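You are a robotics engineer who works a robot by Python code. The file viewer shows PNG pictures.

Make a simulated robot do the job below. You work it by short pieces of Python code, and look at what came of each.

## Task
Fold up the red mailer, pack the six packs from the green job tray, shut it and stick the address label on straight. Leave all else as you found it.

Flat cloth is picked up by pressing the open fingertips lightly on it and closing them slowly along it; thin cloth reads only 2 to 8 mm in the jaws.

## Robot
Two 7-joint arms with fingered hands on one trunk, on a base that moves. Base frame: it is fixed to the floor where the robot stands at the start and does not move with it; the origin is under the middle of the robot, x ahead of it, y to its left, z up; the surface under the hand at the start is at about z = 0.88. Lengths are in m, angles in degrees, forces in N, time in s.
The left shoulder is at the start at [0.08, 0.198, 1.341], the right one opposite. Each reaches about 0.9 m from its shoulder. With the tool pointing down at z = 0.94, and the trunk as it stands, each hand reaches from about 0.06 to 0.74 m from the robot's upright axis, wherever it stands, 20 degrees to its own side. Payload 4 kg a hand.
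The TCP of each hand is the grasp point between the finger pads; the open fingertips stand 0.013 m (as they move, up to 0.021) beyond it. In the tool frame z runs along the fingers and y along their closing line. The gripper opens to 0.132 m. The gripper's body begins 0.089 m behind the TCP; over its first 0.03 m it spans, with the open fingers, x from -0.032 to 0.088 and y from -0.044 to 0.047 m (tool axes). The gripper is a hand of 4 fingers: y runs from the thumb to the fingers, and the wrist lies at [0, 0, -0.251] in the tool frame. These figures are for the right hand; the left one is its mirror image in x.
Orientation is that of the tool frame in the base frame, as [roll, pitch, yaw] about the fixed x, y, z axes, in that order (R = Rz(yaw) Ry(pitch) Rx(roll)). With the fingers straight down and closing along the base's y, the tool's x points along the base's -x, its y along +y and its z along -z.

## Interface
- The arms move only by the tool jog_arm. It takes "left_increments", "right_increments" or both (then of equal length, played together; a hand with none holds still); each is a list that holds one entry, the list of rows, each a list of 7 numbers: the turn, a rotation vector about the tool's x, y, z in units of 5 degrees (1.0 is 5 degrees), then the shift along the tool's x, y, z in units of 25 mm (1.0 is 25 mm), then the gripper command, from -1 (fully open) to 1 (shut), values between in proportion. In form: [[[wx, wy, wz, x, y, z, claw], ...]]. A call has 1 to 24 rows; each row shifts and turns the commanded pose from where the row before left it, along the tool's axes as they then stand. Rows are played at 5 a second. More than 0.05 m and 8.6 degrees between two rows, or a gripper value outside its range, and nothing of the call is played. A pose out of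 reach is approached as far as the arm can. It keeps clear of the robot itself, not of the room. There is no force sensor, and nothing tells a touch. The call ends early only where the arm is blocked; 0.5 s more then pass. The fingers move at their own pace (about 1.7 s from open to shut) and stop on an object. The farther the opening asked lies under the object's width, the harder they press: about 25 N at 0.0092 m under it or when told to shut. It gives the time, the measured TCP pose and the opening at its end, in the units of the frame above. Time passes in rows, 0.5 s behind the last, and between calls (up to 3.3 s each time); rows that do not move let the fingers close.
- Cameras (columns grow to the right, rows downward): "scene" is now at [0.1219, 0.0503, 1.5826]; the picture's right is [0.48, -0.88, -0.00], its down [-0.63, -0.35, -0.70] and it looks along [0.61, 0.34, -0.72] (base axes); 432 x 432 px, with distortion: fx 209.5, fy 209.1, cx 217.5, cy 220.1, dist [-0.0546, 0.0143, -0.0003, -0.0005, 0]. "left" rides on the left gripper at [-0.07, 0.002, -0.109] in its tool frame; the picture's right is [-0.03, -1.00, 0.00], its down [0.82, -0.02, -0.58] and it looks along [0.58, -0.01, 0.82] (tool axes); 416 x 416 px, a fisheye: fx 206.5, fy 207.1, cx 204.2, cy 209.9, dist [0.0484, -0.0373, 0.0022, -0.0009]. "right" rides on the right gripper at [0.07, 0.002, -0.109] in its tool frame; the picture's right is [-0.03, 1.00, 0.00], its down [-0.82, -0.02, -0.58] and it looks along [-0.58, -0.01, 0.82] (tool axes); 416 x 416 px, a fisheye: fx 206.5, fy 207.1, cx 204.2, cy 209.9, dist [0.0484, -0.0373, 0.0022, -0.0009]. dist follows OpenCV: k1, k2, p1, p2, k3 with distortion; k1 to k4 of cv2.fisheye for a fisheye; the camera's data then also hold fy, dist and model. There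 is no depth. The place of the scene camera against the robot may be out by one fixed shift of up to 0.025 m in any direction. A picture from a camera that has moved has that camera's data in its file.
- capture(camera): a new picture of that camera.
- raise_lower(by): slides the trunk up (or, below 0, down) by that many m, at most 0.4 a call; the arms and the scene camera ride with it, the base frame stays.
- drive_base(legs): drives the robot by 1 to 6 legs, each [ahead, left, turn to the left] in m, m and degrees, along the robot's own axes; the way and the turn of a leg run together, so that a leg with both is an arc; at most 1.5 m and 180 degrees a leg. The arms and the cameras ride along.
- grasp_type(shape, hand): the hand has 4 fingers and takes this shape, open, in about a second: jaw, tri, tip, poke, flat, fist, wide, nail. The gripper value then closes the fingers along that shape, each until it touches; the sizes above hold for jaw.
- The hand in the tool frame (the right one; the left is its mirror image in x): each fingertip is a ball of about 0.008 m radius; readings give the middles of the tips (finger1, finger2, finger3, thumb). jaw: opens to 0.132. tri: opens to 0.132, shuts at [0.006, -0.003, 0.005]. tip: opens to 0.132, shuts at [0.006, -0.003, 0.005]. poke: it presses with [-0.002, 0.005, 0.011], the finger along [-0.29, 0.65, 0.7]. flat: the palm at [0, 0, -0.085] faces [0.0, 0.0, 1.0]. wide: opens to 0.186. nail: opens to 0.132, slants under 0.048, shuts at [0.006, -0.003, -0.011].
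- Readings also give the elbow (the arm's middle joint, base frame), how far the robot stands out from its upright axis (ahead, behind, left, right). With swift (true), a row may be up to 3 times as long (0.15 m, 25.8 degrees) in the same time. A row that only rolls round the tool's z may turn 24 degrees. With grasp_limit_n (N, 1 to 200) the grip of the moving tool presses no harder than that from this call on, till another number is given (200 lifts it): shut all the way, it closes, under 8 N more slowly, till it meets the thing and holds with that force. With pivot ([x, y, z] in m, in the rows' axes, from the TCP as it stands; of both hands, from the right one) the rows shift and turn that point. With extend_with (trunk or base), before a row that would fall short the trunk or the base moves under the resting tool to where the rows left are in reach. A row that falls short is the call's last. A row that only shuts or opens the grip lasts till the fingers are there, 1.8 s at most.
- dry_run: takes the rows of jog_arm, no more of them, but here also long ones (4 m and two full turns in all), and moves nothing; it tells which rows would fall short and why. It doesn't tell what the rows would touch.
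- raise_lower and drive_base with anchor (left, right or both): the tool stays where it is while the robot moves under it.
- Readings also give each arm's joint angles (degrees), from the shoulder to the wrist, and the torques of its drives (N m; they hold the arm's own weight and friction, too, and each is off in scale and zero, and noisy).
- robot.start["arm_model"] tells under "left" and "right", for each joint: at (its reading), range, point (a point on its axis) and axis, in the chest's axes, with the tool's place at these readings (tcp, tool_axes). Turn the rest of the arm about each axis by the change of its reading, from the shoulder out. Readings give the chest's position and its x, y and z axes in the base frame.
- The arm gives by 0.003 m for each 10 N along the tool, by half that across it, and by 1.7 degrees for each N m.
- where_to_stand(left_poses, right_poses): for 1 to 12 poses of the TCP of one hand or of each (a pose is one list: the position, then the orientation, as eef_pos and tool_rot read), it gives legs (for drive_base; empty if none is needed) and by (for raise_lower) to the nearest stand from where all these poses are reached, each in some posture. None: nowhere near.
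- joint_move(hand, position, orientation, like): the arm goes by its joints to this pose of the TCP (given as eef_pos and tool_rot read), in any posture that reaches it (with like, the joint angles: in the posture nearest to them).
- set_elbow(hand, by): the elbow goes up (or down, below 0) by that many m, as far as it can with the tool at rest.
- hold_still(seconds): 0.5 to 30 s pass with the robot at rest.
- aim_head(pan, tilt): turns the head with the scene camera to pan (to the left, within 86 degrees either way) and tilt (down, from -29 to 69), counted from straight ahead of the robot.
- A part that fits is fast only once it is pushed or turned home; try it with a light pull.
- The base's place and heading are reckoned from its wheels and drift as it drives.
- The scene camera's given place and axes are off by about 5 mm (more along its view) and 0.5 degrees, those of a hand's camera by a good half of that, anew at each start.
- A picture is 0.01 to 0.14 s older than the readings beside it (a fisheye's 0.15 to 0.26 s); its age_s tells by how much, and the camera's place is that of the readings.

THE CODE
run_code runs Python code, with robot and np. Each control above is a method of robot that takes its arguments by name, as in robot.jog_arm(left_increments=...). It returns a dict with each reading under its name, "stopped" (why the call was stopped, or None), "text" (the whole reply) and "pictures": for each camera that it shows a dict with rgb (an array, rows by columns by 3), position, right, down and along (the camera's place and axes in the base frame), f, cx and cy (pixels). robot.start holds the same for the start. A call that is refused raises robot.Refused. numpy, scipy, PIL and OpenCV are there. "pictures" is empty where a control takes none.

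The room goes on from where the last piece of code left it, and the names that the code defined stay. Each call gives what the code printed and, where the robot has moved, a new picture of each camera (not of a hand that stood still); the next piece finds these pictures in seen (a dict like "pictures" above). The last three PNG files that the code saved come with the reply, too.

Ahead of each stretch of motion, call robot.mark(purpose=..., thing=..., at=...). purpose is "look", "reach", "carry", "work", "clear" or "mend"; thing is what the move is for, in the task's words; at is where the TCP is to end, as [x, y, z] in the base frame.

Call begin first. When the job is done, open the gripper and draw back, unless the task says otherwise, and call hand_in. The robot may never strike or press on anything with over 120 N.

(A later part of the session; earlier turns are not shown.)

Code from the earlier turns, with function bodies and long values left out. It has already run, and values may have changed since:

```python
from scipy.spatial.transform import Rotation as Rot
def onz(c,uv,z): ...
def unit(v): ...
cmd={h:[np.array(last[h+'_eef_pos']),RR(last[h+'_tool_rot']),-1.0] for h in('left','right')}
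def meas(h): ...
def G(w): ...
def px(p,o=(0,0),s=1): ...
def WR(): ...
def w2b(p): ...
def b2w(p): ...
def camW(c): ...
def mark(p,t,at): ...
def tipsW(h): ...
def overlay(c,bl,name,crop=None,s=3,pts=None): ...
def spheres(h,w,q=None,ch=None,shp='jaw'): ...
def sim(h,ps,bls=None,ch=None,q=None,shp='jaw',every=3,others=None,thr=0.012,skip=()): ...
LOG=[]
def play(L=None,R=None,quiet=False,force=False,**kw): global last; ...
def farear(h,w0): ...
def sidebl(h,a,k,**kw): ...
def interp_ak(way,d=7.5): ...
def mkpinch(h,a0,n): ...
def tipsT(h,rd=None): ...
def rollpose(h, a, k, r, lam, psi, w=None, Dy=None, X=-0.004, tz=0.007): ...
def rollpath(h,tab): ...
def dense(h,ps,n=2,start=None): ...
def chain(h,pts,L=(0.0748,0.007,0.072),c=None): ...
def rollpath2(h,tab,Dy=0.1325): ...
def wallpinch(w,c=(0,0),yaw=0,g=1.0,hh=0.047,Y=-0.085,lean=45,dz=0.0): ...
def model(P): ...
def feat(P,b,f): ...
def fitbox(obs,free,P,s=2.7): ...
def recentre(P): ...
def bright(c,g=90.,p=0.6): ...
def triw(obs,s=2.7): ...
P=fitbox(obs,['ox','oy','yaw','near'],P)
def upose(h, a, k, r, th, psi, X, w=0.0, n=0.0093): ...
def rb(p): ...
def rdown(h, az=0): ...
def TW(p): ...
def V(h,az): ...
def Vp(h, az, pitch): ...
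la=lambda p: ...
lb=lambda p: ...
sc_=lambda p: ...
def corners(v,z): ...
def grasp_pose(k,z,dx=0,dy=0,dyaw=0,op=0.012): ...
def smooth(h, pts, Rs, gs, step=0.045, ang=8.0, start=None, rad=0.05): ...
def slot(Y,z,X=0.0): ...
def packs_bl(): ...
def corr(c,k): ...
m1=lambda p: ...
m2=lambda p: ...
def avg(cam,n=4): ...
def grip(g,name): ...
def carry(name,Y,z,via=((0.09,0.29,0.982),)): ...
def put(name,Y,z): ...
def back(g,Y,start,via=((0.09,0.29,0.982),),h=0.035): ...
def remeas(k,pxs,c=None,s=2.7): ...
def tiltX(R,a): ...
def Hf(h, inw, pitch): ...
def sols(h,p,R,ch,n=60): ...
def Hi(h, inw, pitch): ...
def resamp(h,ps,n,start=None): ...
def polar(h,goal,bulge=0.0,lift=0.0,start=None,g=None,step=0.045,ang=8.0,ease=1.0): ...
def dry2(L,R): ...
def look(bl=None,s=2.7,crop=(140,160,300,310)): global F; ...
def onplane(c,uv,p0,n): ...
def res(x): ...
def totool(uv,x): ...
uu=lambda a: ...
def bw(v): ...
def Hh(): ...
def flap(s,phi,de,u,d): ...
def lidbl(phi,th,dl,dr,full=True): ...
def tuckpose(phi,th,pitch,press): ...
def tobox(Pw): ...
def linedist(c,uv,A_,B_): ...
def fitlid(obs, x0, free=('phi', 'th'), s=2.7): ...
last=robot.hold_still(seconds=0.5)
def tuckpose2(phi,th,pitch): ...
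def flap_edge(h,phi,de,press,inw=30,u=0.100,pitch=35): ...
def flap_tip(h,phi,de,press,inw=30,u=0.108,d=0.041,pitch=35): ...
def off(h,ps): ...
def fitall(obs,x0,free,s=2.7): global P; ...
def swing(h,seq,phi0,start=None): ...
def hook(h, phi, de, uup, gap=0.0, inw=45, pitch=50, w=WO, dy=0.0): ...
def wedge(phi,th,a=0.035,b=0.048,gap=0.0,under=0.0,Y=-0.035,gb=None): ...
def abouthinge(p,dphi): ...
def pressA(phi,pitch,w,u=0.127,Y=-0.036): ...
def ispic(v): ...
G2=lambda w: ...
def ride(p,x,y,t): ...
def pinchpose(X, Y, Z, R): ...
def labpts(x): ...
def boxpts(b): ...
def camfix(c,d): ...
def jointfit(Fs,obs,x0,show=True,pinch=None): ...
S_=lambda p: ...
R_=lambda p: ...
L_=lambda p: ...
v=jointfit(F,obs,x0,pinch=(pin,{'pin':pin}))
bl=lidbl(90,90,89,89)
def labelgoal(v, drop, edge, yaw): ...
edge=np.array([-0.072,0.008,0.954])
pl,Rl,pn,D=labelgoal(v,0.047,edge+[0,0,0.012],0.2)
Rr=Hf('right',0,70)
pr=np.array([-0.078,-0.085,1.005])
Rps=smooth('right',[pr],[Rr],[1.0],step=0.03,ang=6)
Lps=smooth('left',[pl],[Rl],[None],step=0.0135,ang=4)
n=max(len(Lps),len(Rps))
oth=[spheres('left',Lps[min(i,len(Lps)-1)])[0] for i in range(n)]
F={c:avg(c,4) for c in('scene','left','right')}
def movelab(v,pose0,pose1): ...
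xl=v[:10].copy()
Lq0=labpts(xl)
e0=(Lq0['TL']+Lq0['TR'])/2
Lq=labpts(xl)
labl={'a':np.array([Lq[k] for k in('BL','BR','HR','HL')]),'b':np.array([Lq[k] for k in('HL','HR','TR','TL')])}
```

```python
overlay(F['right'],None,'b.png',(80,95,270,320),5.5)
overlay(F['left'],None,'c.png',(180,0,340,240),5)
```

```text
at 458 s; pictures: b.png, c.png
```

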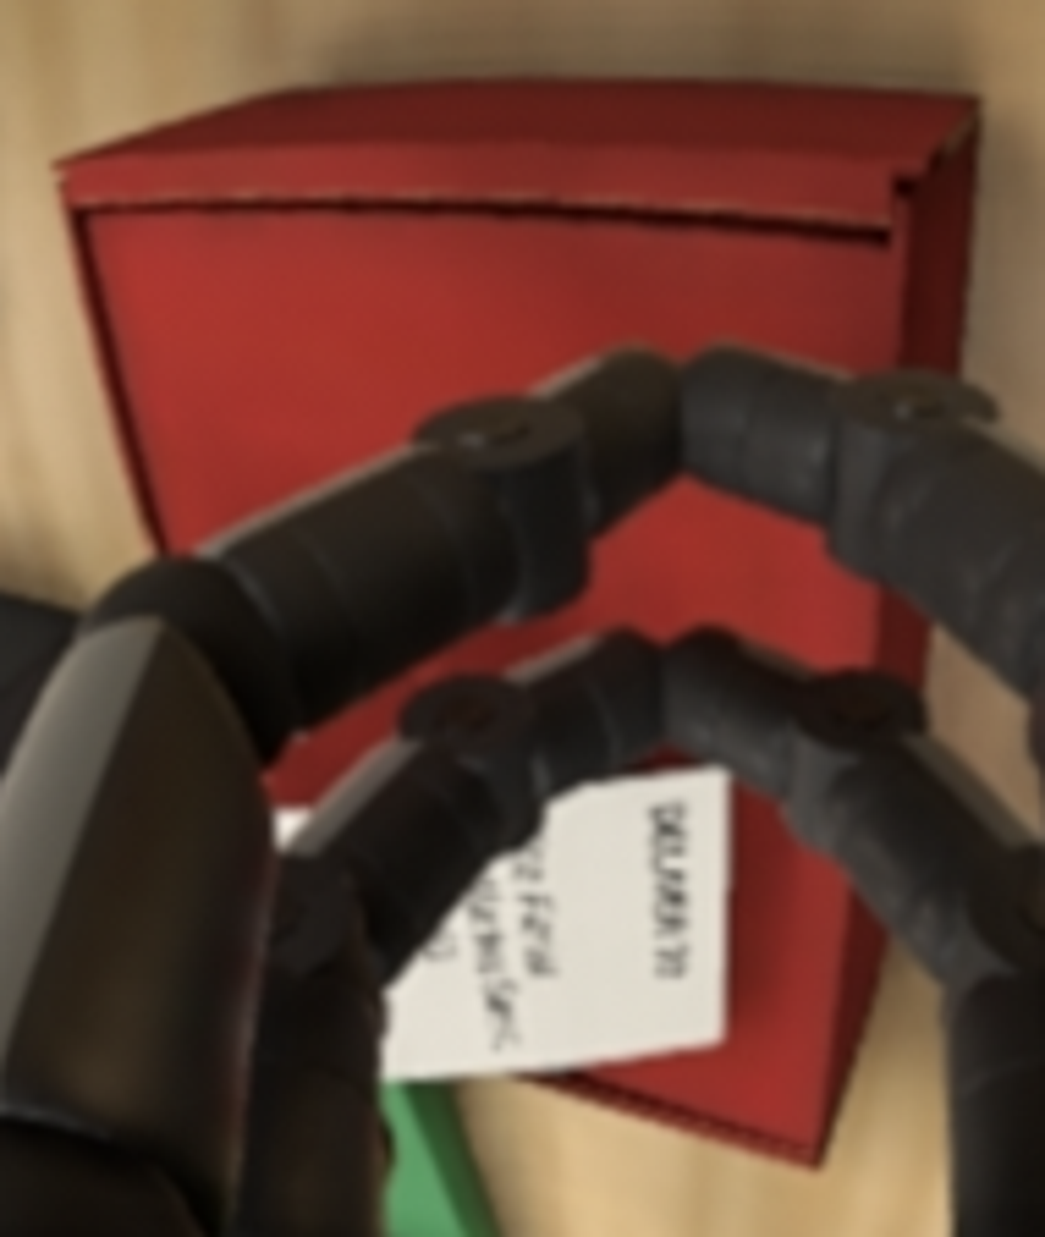

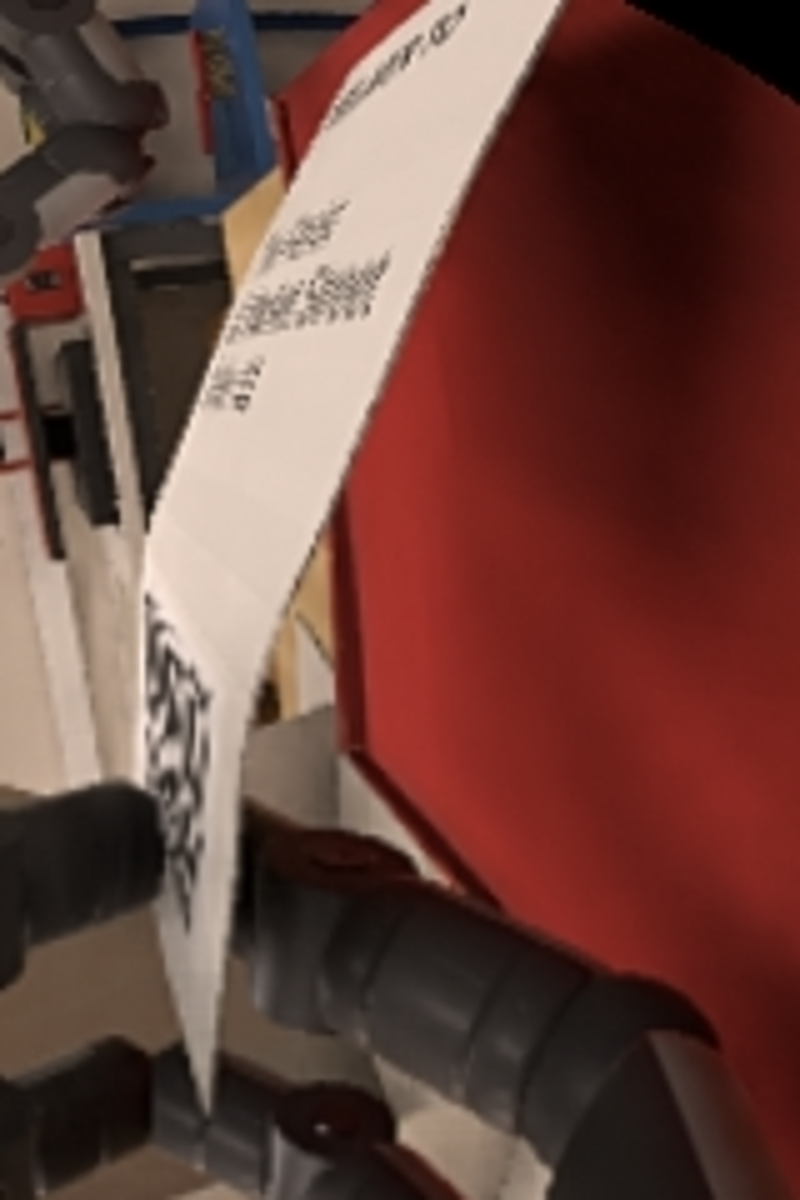

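```python
R_=lambda p:px(p,(80,95),5.5)
tw=tipsW('left'); pin=(tw[0]+tw[3])/2
obs={'scene':[('BL',S_((595,320)),.4),('BR',S_((308,397)),.6),('TR',S_((400,817)),.4),('TL',S_((695,728)),.4),('t-+',S_((137,987)),.6),('b-+',S_((208,1083)),.6),(('t-+','t++'),S_((100,600)),.5),(('t+-','t++'),S_((720,300)),.6),(('b--','b-+'),S_((940,858)),.4),(('t--','t-+'),S_((800,785)),.5),(('t--','t-+'),S_((300,938)),.5)],
'right':[('TL',R_((729,767)),.4),('TR',R_((724,1042)),.4),(('TR','HR'),R_((450,1074)),.5),(('TL','HL'),R_((305,808)),.7),(('TL','HL'),R_((600,782)),.5),('t+-',R_((52,165)),.8),('t--',R_((920,160)),1.5),('b--',R_((981,98)),.8),('t-+',R_((820,1170)),.7),(('t-+','t++'),R_((520,1080)),.7),(('t--','t-+'),R_((872,640)),.7),(('t+-','t++'),R_((150,548)),.7),(('b--','b+-'),R_((400,83)),.7)],
'left':[('BR',L_((208,1118)),1),('TL',L_((352,70)),1),('HL',L_((146,535)),3),('HR',L_((262,660)),3),(('HR','TR'),L_((560,10)),.6),(('HR','TR'),L_((370,420)),.6),(('TL','TR'),L_((425,5)),.6),(('HL','TL'),L_((232,310)),.6),(('BL','HL'),L_((137,750)),.7),(('BR','HR'),L_((232,900)),.7),('t+-',L_((338,752)),1),('t--',L_((272,100)),1.5),('pin',L_((165,845)),2)]}
v2=jointfit(F,obs,xl,pinch=(pin,{'pin':pin})); print(np.round(pin,4))
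```

```text
cost 17.7 83
BL [ 0.0317 -0.0288  1.0129]
BR [0.0311 0.048  1.0143]
HL [-0.0086 -0.029   1.0054]
HR [-0.0092  0.0478  1.0068]
TL [-0.0723 -0.0289  0.9698]
TR [-0.073   0.0479  0.9712]
label axis yaw 0.47 roll 1.04 hinge 18.5 [0.041  0.114  0.0769] sd rot [0.38 0.9  0.45 0.97]
box [-0.0109 -0.0005] 0.35 [0.0816 0.1242 0.9539]
scene [ 0.04  0.17 -0.11] [ 0.0058  0.0012 -0.0109]
right [-0.55 -0.29  0.12] [-0.0022 -0.001  -0.0002]
left [ 0.69 -0.41  0.35] [ 0.0028 -0.0004  0.0009]
[-0.5  1.   1.1 -0.3  0.4 -1.9 -1.1 -0.5 -0.3  0.6  0.3  0.2 -0.   0.6
 -0.2 -1.1 -0.7  0.1  0.3 -0.2  0.5  0.1 -0.9 -0.   0.1  0.7  0.1  0.1
 -0.6  0.2  0.6 -0.4 -1.2  0.4 -0.7 -0.3 -1.2  0.1  0.3 -1.1  0.6  0.3
 -0.9 -0.5  0.2 -0.7 -0.3 -0.1 -0.1 -0.2 -1.  -0.4  0.1 -0.9 -0.3  0.5
  0.1 -0.3  0.2  1.  -0.5  0.2  0.5  0.6  0.5 -0.7 -0.5  0.1  1.1 -0.7
  0.6  0.9 -0.1  0.3  0.8  1.   1.2 -1.4 -0.3  0.9  0.6  0.7 -0.3]
[0.023  0.0086 1.0126]
at 458 s; pictures: none, as the robot has not moved
```

```python
edge=np.array([-0.070,0.008,0.9545])
pl,Rl,pn,D=labelgoal(v2,0.046,edge,0.35); print(np.round(pl,4),np.round(pn,4),np.round(np.degrees(D.as_rotvec()),1))
errL=b2w(meas('left')[0])-b2w(cmd['left'][0]); plc=pl-errL*[0.7,0.7,0]
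Rlc=Rl*(meas('left')[1].inv()*cmd['left'][1])
Rr=Hf('right',0,56)
def rearpose(X,Y,Z,R):  # TCP for the rear tip row's middle at X,Y,Z
    t=np.array(last['right_fingertips']); return np.array([X,Y,Z])-WR().inv().apply(R.apply((t[0]+t[1])/2))
pr=rearpose(-0.067,0.006,0.976,Rr); print(np.round(pr,4))
Rps=smooth('right',[pr+[-0.004,-0.02,0.012],pr],[Rr,Rr],[None,None],step=0.02,ang=6,rad=0.02)
Lps=resamp(smooth('left',[plc],[Rlc],[None],step=0.004),5) if False else smooth('left',[plc],[Rlc],[None],step=0.004)
n=max(len(Lps),len(Rps)); print(len(Lps),len(Rps))
oth=[spheres('left',Lps[min(i,len(Lps)-1)])[0] for i in range(n)]
sim('right',Rps,bl,others=oth); sim('left',Lps,bl,skip=('disp',))
t=dry2(Lps+[Lps[-1]]*(n-len(Lps)),Rps+[Rps[-1]]*(n-len(Rps)))
if 'every row' in t:
    mark('carry','address label',pl)
    play(Lps,Rps,force=True)
    F={c:avg(c,3) for c in('scene','left','right')}
    overlay(F['scene'],None,'a.png',(130,225,225,320),10)
    overlay(F['right'],None,'b.png',(60,60,330,330),4,pts=tipsW('right'))
    overlay(F['left'],None,'c.png',None,2.7)
    print(np.round(tipsW('left'),4)); print(np.round(tipsW('right'),4))
```

```text
[0.0422 0.012  1.0046] [0.0238 0.0077 1.0005] [-1.  -2.3 -0.1]
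[-0.0657  0.0054  0.9828]
3 5
r 0 [-0.076 -0.066  1.002] [ -42  -15   46   93   36 -128 -114]   
r 3 [-0.069 -0.011  0.992] [ -52  -13   38   96   18 -112 -114]   
r 4 [-0.066  0.005  0.983] [ -54  -11   36   93   16 -110 -113]   
l 0 [0.04  0.012 1.012] [  31   -8   51   39  127 -125  -66]   
l 1 [0.04  0.012 1.009] [  31   -7   50   38  127 -125  -68]   mid-lid 9
l 2 [0.041 0.011 1.005] [  31   -6   49   38  127 -125  -69]   mid-back 12 | body-outerR 10 | body-innerR 11 | mid-lid 5
['every row is in reach', 'left fingertips at the last pose, as now bent (base frame): [[0.863, 0.433, 1.006], [0.829, 0.425, 1.013], [0.827, 0.425, 1.003], [0.862, 0.432, 0.995]]']
left W [0.0424 0.0135 1.0055] err [1.9 2.1 0.9] rot [ 0.2  0.2 -0.1] w 0.0002 q [  31   -7   49   38  127 -125  -69] pushes [-0.3 -0.1  0.4]
right W [-0.0642  0.0085  0.9804] err [ 1.5  3.1 -2.4] rot [-0.2  0.2 -0.2] w 0.0003 q [ -55  -12   38   92   16 -110 -113] pushes [ 2.3 -0.2 -1.3]
t 460.1 chestW [-0.506  0.006  1.379] stopped None
[[0.023  0.0083 1.0072]
 [0.0592 0.0095 1.0133]
 [0.0616 0.0088 1.0038]
 [0.0252 0.0098 0.9956]]
[[-0.0669 -0.0084  0.9729]
 [-0.064   0.0266  0.9742]
 [-0.0572  0.0266  0.9804]
 [-0.0591 -0.0098  0.9789]]
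at 460 s; pictures: scene, right, left, a.png, b.png, c.png
```

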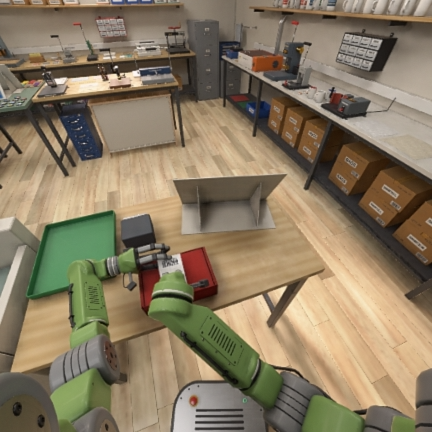

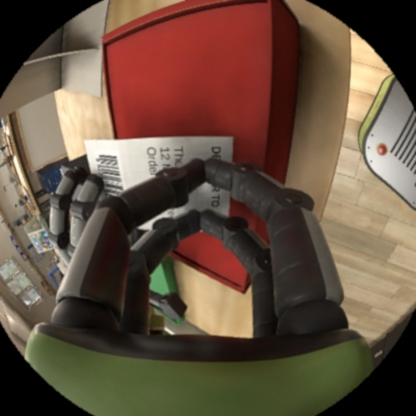

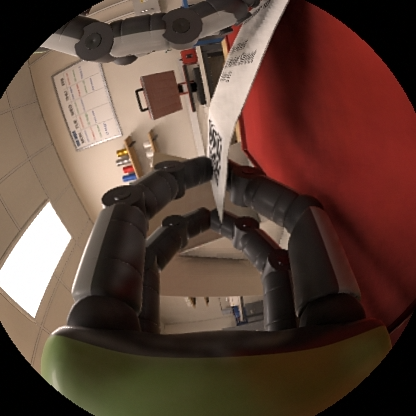

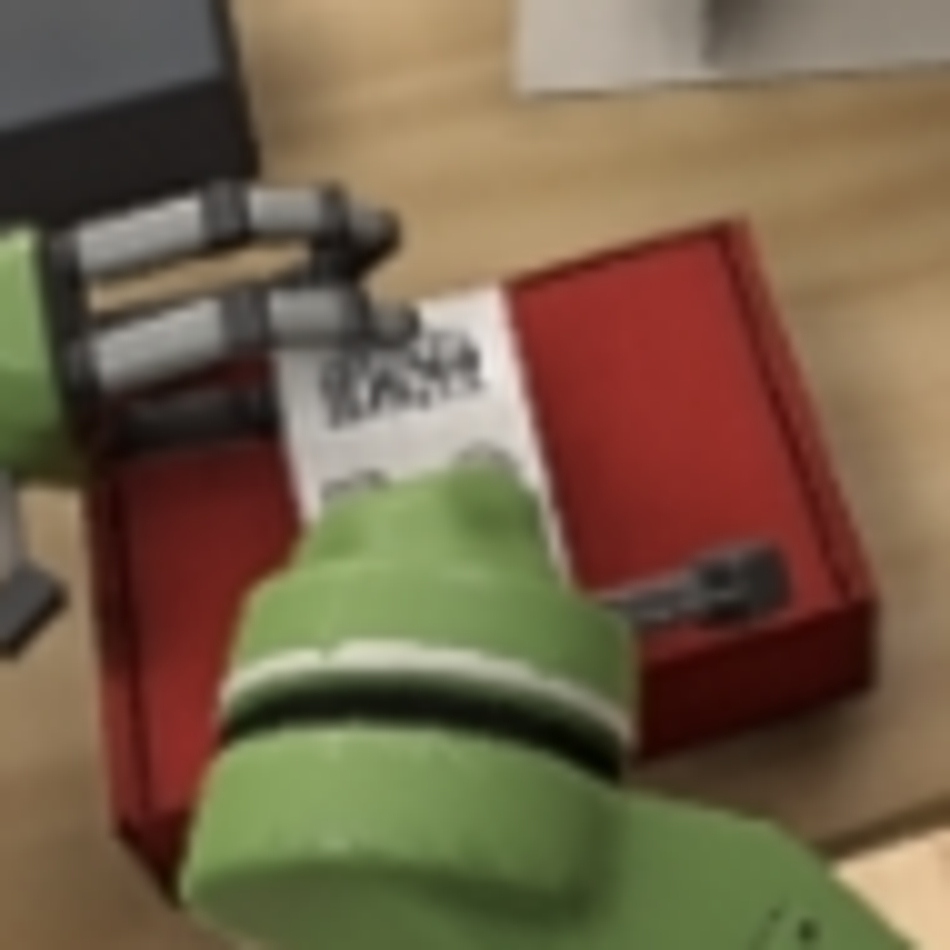

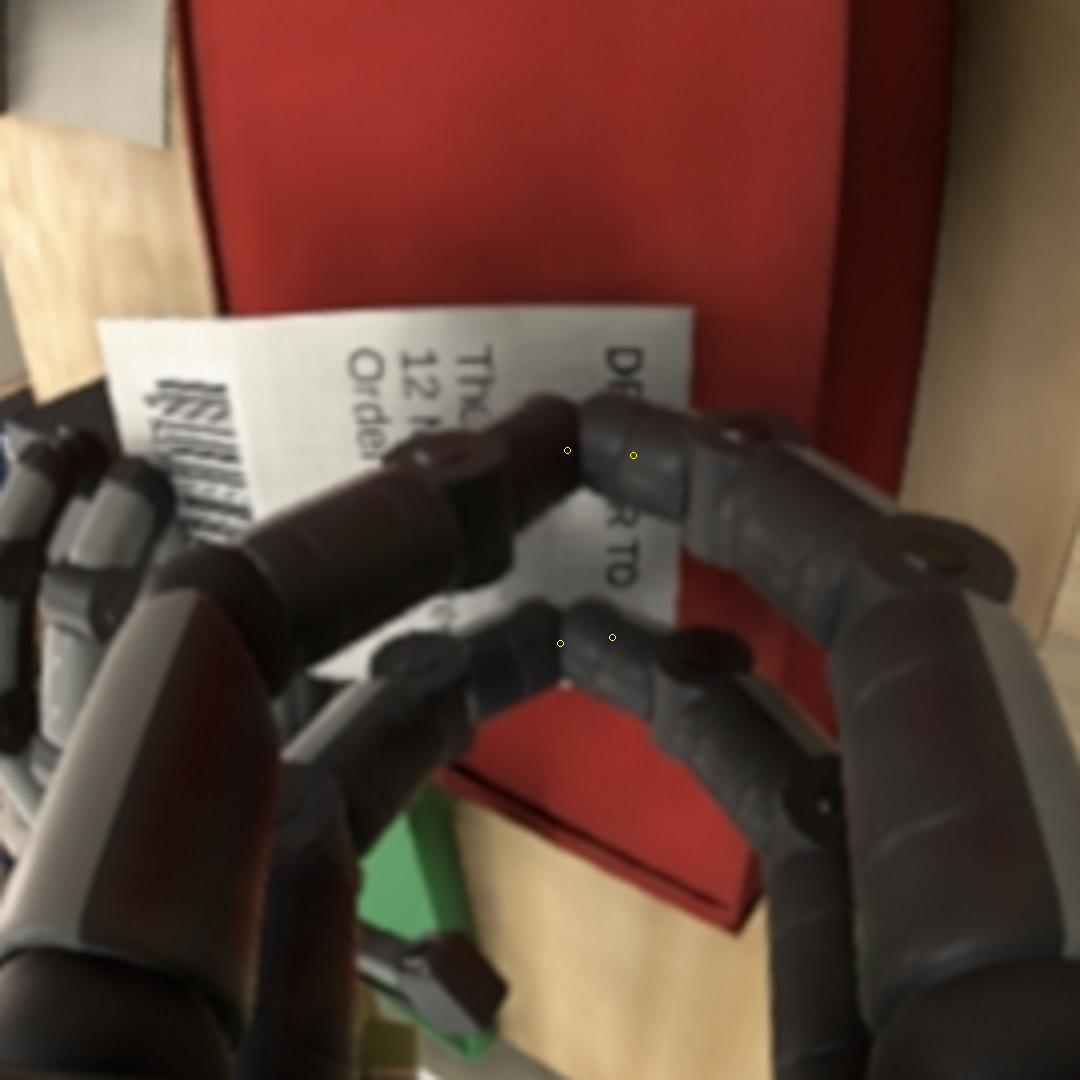

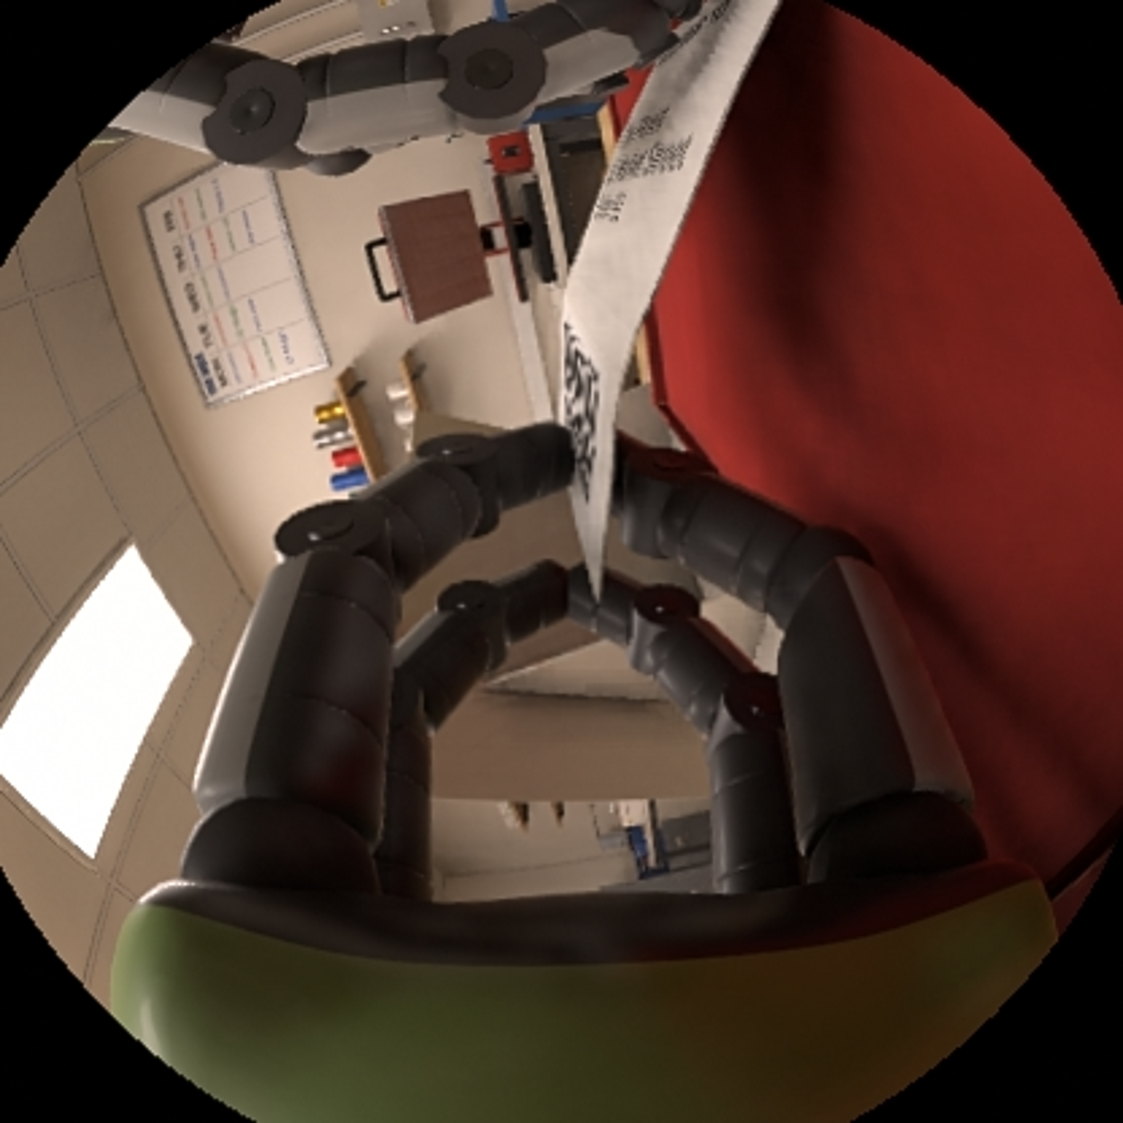

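```python
cr=camW(F['right']); R_=lambda p:px(p,(60,60),4)
for z in (0.954,0.957,0.96):
    E=np.array([onz(cr,R_(p),z) for p in[(693,308),(690,400),(681,555),(677,615)]]); k=np.polyfit(E[:,1],E[:,0],1); print(z,np.round(E[:,:2],4).tolist(),'yaw',round(-np.degrees(np.arctan(k[0])),2))
E=np.array([onz(cr,R_(p),0.953) for p in[(849,5),(838,200),(820,400),(757,850),(738,930)]]); k=np.polyfit(E[:4,1],E[:4,0],1); print(np.round(E[:,:2],4).tolist(),'yaw',round(-np.degrees(np.arctan(k[0])),2))
```

```text
0.954 [[-0.0668, -0.0271], [-0.0669, -0.0112], [-0.0665, 0.0195], [-0.0664, 0.0333]] yaw -0.44
0.957 [[-0.0683, -0.028], [-0.0683, -0.0125], [-0.068, 0.0174], [-0.0679, 0.0309]] yaw -0.44
0.96 [[-0.0697, -0.0289], [-0.0698, -0.0138], [-0.0695, 0.0154], [-0.0693, 0.0285]] yaw -0.44
[[-0.0891, -0.0753], [-0.0889, -0.0469], [-0.089, -0.0159], [-0.0908, 0.092], [-0.0903, 0.1269]] yaw 0.63
at 460 s; pictures: none, as the robot has not moved
```

```python
p=b2w(cmd['right'][0]); tg=p+[-0.0005,-0.001,-0.0125]
Rps=smooth('right',[tg],[None],[None],step=0.0045) if False else smooth('right',[tg],[Rr],[None],step=0.0045)
mark('work','address label',tg)
play(None,Rps)
def shot():
    global F
    F={c:avg(c,3) for c in('scene','left','right')}
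    overlay(F['scene'],None,'a.png',(130,225,225,320),8)
    overlay(F['right'],None,'b.png',(60,60,330,330),4)
    overlay(F['left'],None,'c.png',None,2.5)
    print(np.round(tipsW('left'),4)); print(np.round(tipsW('right'),4))
shot()
```

```text
right W [-0.0659  0.0069  0.9705] err [0.3 2.5 0.2] rot [-0.4  0.1 -0.2] w 0.0003 q [ -55  -12   36   92   14 -107 -113] pushes [-0.2 -0.2 -2.3]
t 461.0 chestW [-0.506  0.006  1.379] stopped None
[[0.0221 0.0079 1.0069]
 [0.0582 0.0091 1.0132]
 [0.0607 0.0084 1.0037]
 [0.0243 0.0093 0.9953]]
[[-0.0685 -0.011   0.9641]
 [-0.0657  0.0249  0.9642]
 [-0.0589  0.025   0.9705]
 [-0.0608 -0.0114  0.9691]]
at 461 s; pictures: scene, right, a.png, b.png, c.png
```

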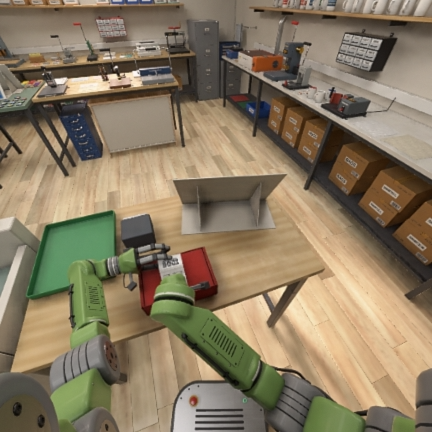

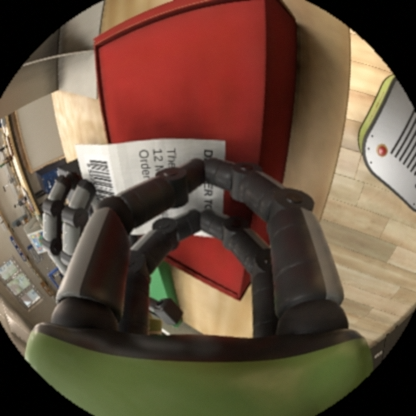

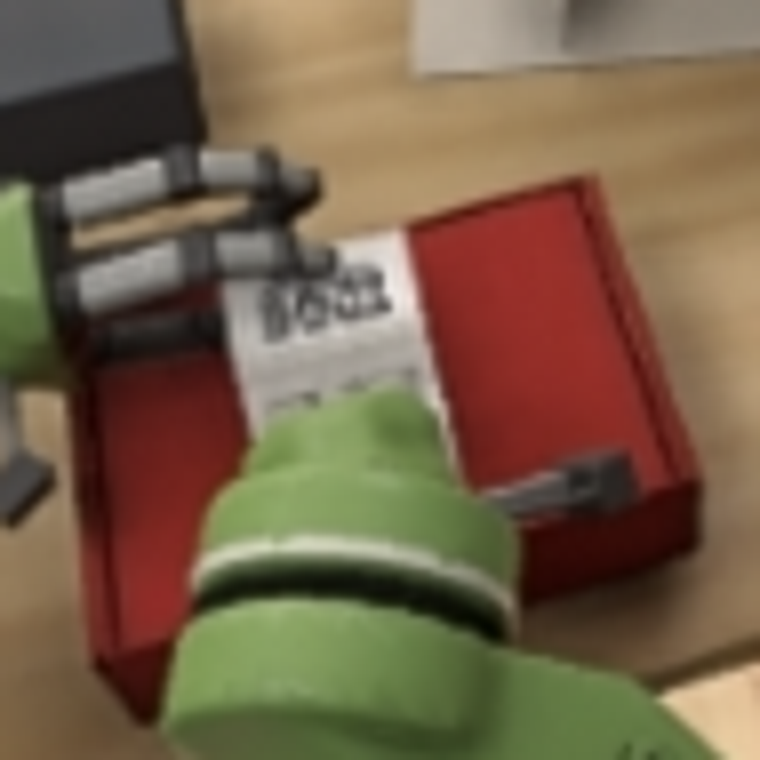

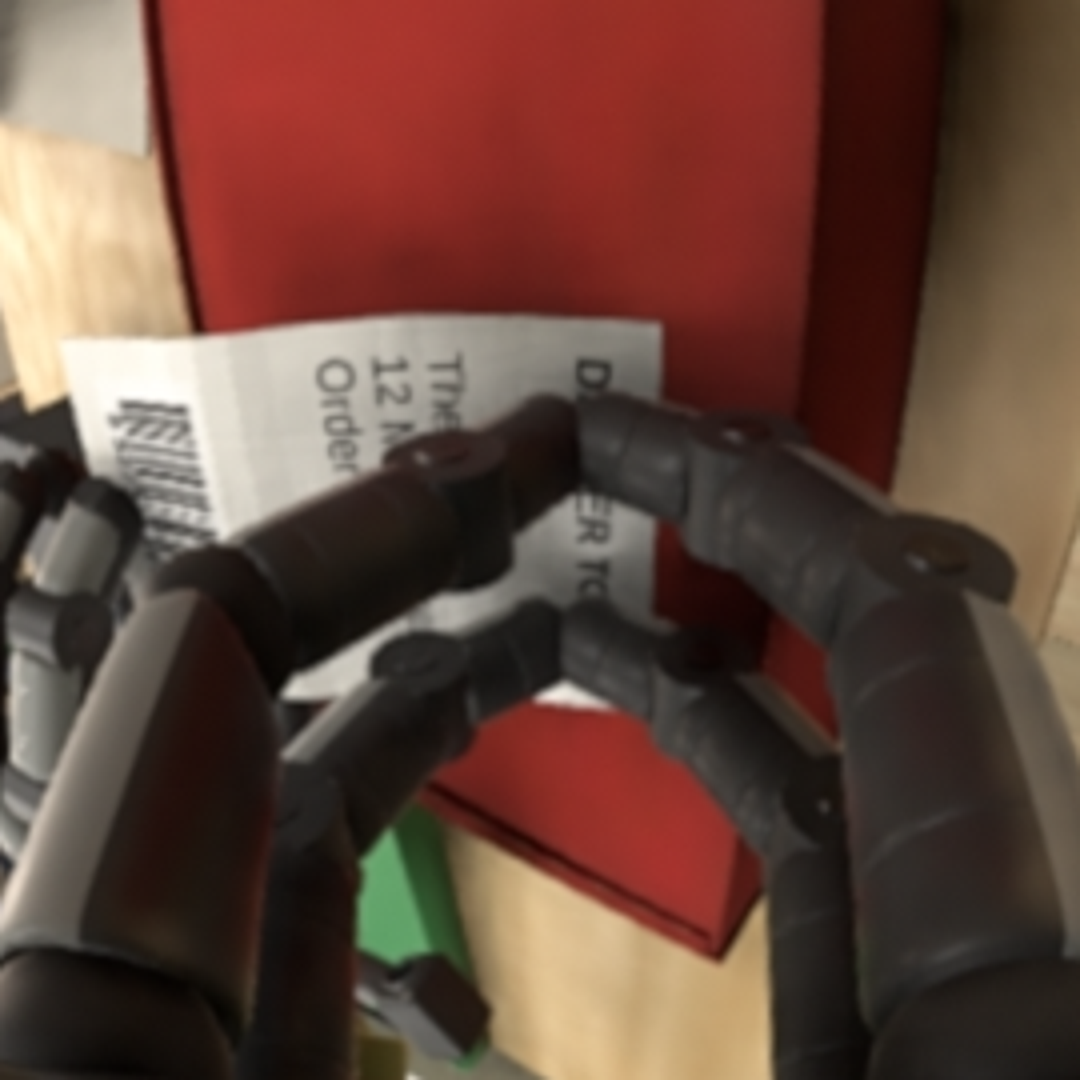

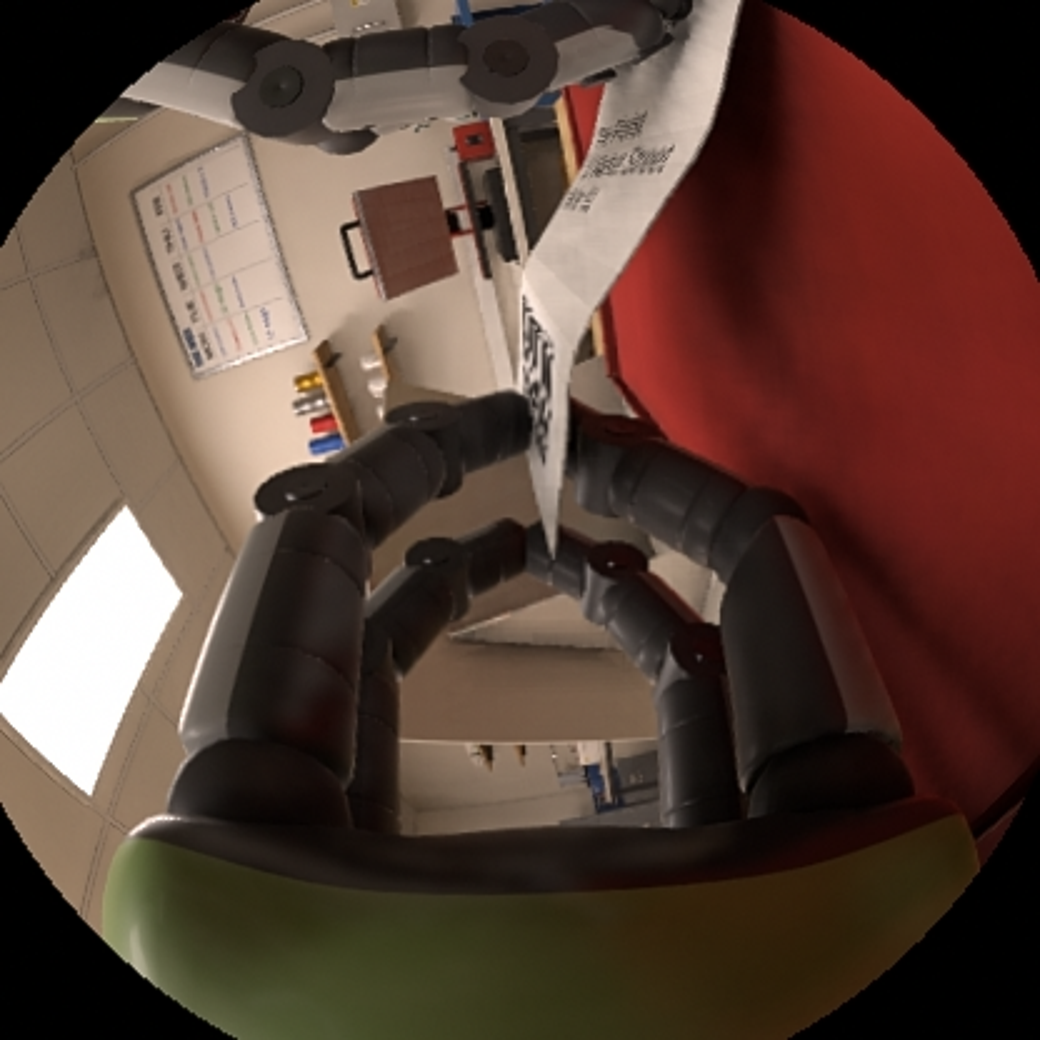

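```python
cr=camW(F['right'])
def liney(c,uvs,z,conv):
    E=np.array([onz(c,conv(p),z) for p in uvs]); d=np.linalg.svd(E[:,:2]-E[:,:2].mean(0))[2][0]; a=(np.degrees(np.arctan2(d[1],d[0]))+45)%90-45
    print(np.round(E[:,:2],4).tolist(),'yaw',round(a,2)); return a
liney(cr,[(662,323),(661,390),(656,530),(653,610)],0.955,R_)
liney(cr,[(823,5),(809,240),(797,400),(731,890)],0.953,R_)
liney(cr,[(662,323),(560,317),(440,312)],0.955,R_)
liney(cr,[(430,790),(570,870),(700,930)],0.953,R_)
```

```text
[[-0.0694, -0.0287], [-0.0694, -0.0181], [-0.0692, 0.0066], [-0.0691, 0.023]] yaw -0.29
[[-0.0907, -0.0748], [-0.0902, -0.0435], [-0.0905, -0.0205], [-0.0914, 0.0935]] yaw 0.32
[[-0.0694, -0.0287], [-0.051, -0.027], [-0.0249, -0.0249]] yaw 4.94
[[0.003, 0.1162], [-0.0465, 0.1178], [-0.0854, 0.1151]] yaw 0.59
at 461 s; pictures: none, as the robot has not moved
```

```python
pR=b2w(cmd['right'][0]); p=b2w(cmd['left'][0]); Rl0=cmd['left'][1]
Rps=[[w2b(pR+[0,0,-0.002]),Rr,1.0],[w2b(pR+[0,0,-0.0035]),Rr,1.0]]
Lps=[list(cmd['left']),list(cmd['left']),[w2b(p+[0,0,0.001]),Rl0,G(0.012)],[w2b(p+[0.001,0,0.001]),Rl0,G(0.012)]]
Lps+=smooth('left',[p+[0.032,0,0.004]],[Rl0],[None],step=0.008,start=Lps[-1])
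endL=np.array([0.05,0.2,1.08])
Lps+=smooth('left',[p+[0.045,0.04,0.03],endL],[None,Hi('left',75,35)],[None,-1.0],step=0.035,ang=7,start=Lps[-1],rad=0.03)
n=len(Lps); Rps+=[Rps[-1]]*(n-len(Rps)); print(n)
oth=[spheres('right',w)[0] for w in Rps]
sim('left',Lps,bl,others=oth,skip=(),thr=0.008)
t=dry2(Lps,Rps)
if 'every row' in t:
    mark('clear','address label',endL)
    play(Lps,Rps,force=True); shot()
```

```text
14
l 0 [0.041 0.011 1.005] [  30   -6   49   37  127 -125  -70]   mid-lid 5
l 1 [0.041 0.011 1.005] [  30   -6   49   37  127 -125  -70]   mid-lid 5
l 2 [0.041 0.011 1.006] [  30   -6   49   38  127 -125  -70]   mid-lid 4
l 3 [0.042 0.011 1.006] [  30   -6   49   37  127 -124  -70]   mid-lid 4
l 4 [0.049 0.011 1.006] [  30   -4   48   36  127 -124  -70]   mid-lid 4
l 5 [0.057 0.011 1.007] [  30   -2   46   35  127 -124  -71]   mid-lid 5
l 6 [0.065 0.011 1.008] [  30    0   45   34  126 -123  -71]   mid-lid 6
l 7 [0.073 0.011 1.009] [  30    3   44   32  126 -123  -72]   mid-back 7 | mid-lid 7
l 9 [0.081 0.071 1.04 ] [  36   -4   56   38  120 -127  -55]   tip-back 4 | tip-lid 7
l 12 [0.058 0.168 1.07 ] [  47  -12   73   41  118 -141  -33]   
l 13 [0.05 0.2  1.08] [  49  -13   78   40  117 -147  -27]   
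['every row is in reach', 'left fingertips at the last pose, as now bent (base frame): [[0.892, 0.253, 1.083], [0.86, 0.236, 1.082], [0.862, 0.231, 1.073], [0.895, 0.248, 1.074]]']
left W [0.0519 0.2031 1.079 ] err [ 1.9  3.1 -1. ] rot [-0.2 -0.1  0.1] w 0.1318 q [  50  -12   77   40  118 -148  -26] pushes [0.3 0.3 0. ]
right W [-0.0654  0.0072  0.9691] err [0.8 2.8 2.3] rot [-0.4  0.2 -0.1] w 0.0003 q [ -54  -12   36   92   14 -107 -114] pushes [ 2.7 -1.1 -9.8]
t 464.7 chestW [-0.508  0.006  1.379] stopped None
[[0.0468 0.1536 1.1372]
 [0.0819 0.1622 1.1367]
 [0.059  0.2444 1.0142]
 [0.024  0.233  1.0159]]
[[-0.068  -0.0107  0.9627]
 [-0.0653  0.0252  0.9628]
 [-0.0585  0.0253  0.969 ]
 [-0.0605 -0.0109  0.9667]]
at 465 s; pictures: scene, left, a.png, b.png, c.png
```

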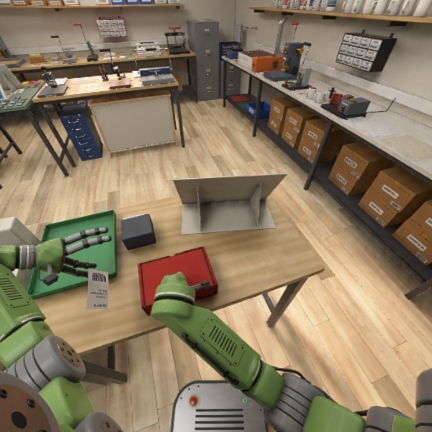

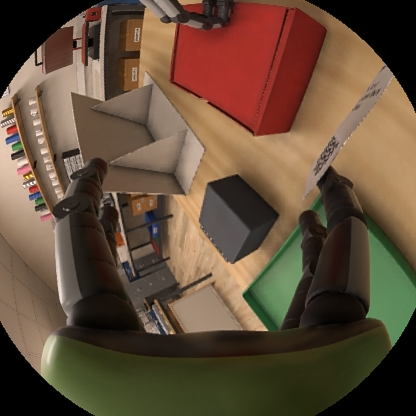

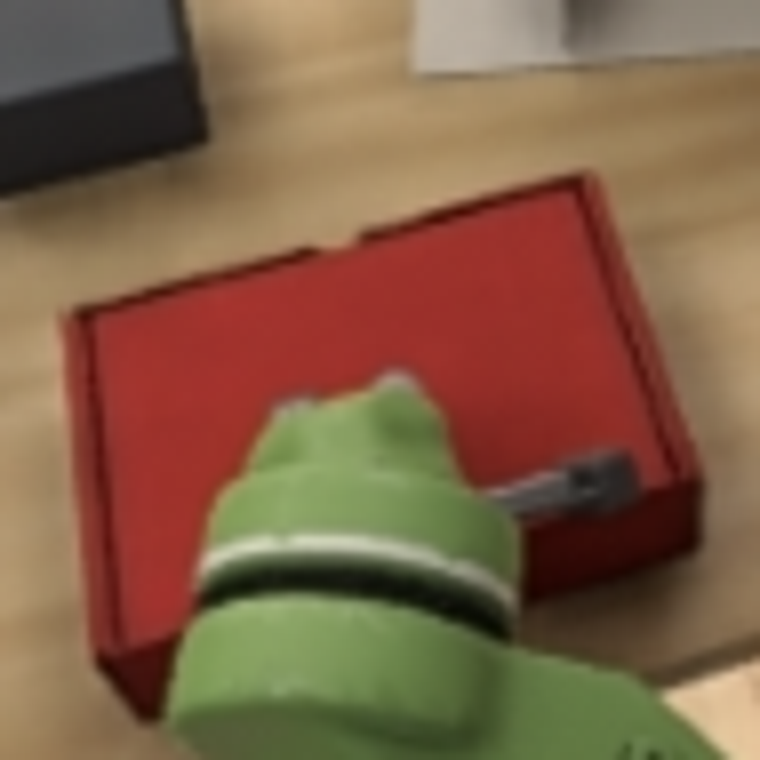

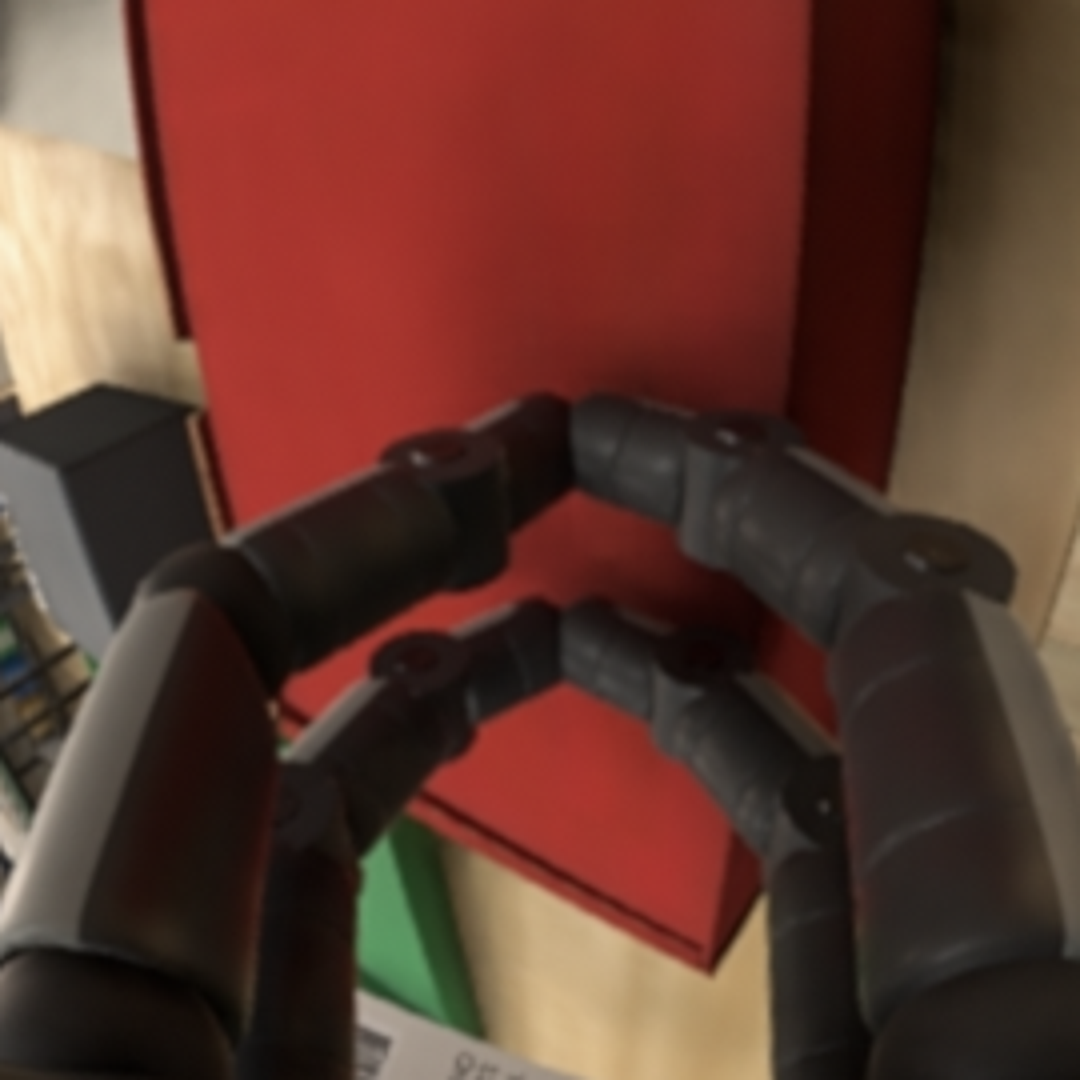

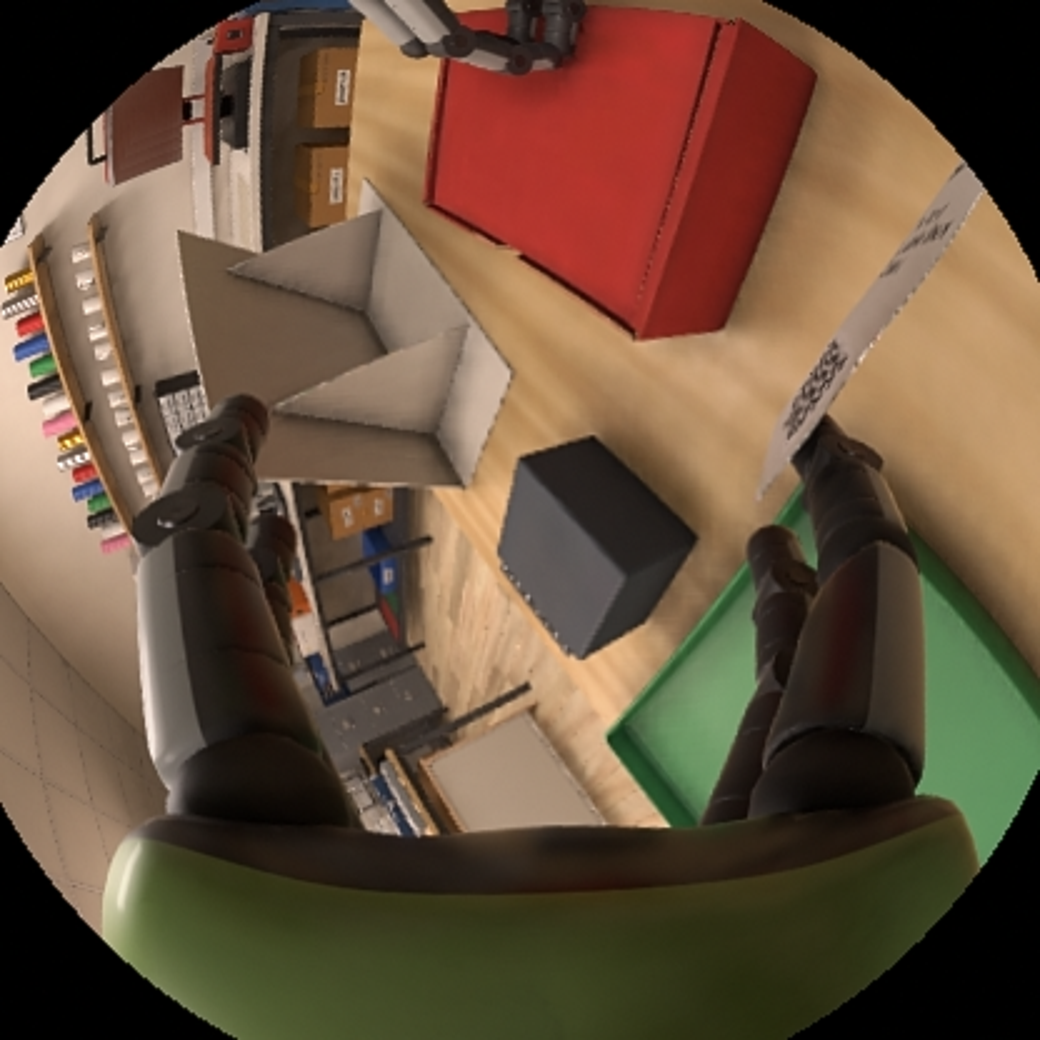

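```python
pR=b2w(cmd['right'][0]); side=np.array([-0.07,-0.08,1.005])
Rps=smooth('right',[pR+[0,0,0.02],side],[Rr,Rr],[None,None],step=0.018,rad=0.012)
Lps=[[cmd['left'][0],cmd['left'][1],1.0]]*9
hovL=np.array([0.05,0.03,1.06])
Lps=list(Lps)+smooth('left',[hovL],[Rl0],[None],step=0.025,ang=6,start=Lps[-1])
n=len(Lps); Rps+=[Rps[-1]]*(n-len(Rps)); print(n)
oth=[spheres('right',w)[0] for w in Rps]
sim('left',Lps,None,others=oth,thr=0.008,every=5)
t=dry2(Lps,Rps)
if 'every row' in t:
    mark('mend','address label',hovL)
    play(Lps,Rps,force=True)
    F={c:avg(c,3) for c in('scene','left','right')}
    overlay(F['scene'],None,'a.png',(130,225,225,320),12)
    overlay(F['right'],None,'b.png',(80,95,270,340),5)
    overlay(F['left'],None,'c.png',(180,0,340,240),5)
    print(np.round(tipsW('left'),4))
```

```text
16
l 0 [0.05 0.2  1.08] [  49  -12   77   41  117 -147  -27]   
l 5 [0.05 0.2  1.08] [  49  -12   77   41  117 -147  -27]   
l 10 [0.05  0.151 1.074] [  46  -13   72   43  121 -141  -35]   
l 15 [0.05 0.03 1.06] [  33   -7   56   39  131 -129  -59]   
['every row is in reach', 'left fingertips at the last pose, as now bent (base frame): [[0.871, 0.423, 1.128], [0.836, 0.416, 1.136], [0.808, 0.397, 0.992], [0.844, 0.405, 0.986]]']
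left W [0.0504 0.0314 1.0603] err [0.4 1.4 0.3] rot [-0.1  0.2 -0. ] w 0.061 q [  33   -9   58   39  132 -130  -58] pushes [-0.9  0.4  0.3]
right W [-0.0681 -0.0799  1.0044] err [ 1.9  0.1 -0.6] rot [-0.3  0.3 -0.1] w 0.0003 q [ -42  -20   41  102   23 -113 -123] pushes [ 1.4 -0.1 -0.8]
t 469.2 chestW [-0.506  0.004  1.376] stopped None
[[0.0298 0.0253 1.0697]
 [0.0651 0.0249 1.078 ]
 [0.071  0.0268 1.0512]
 [0.0473 0.0324 0.9842]]
at 470 s; pictures: scene, right, left, a.png, b.png, c.png
```

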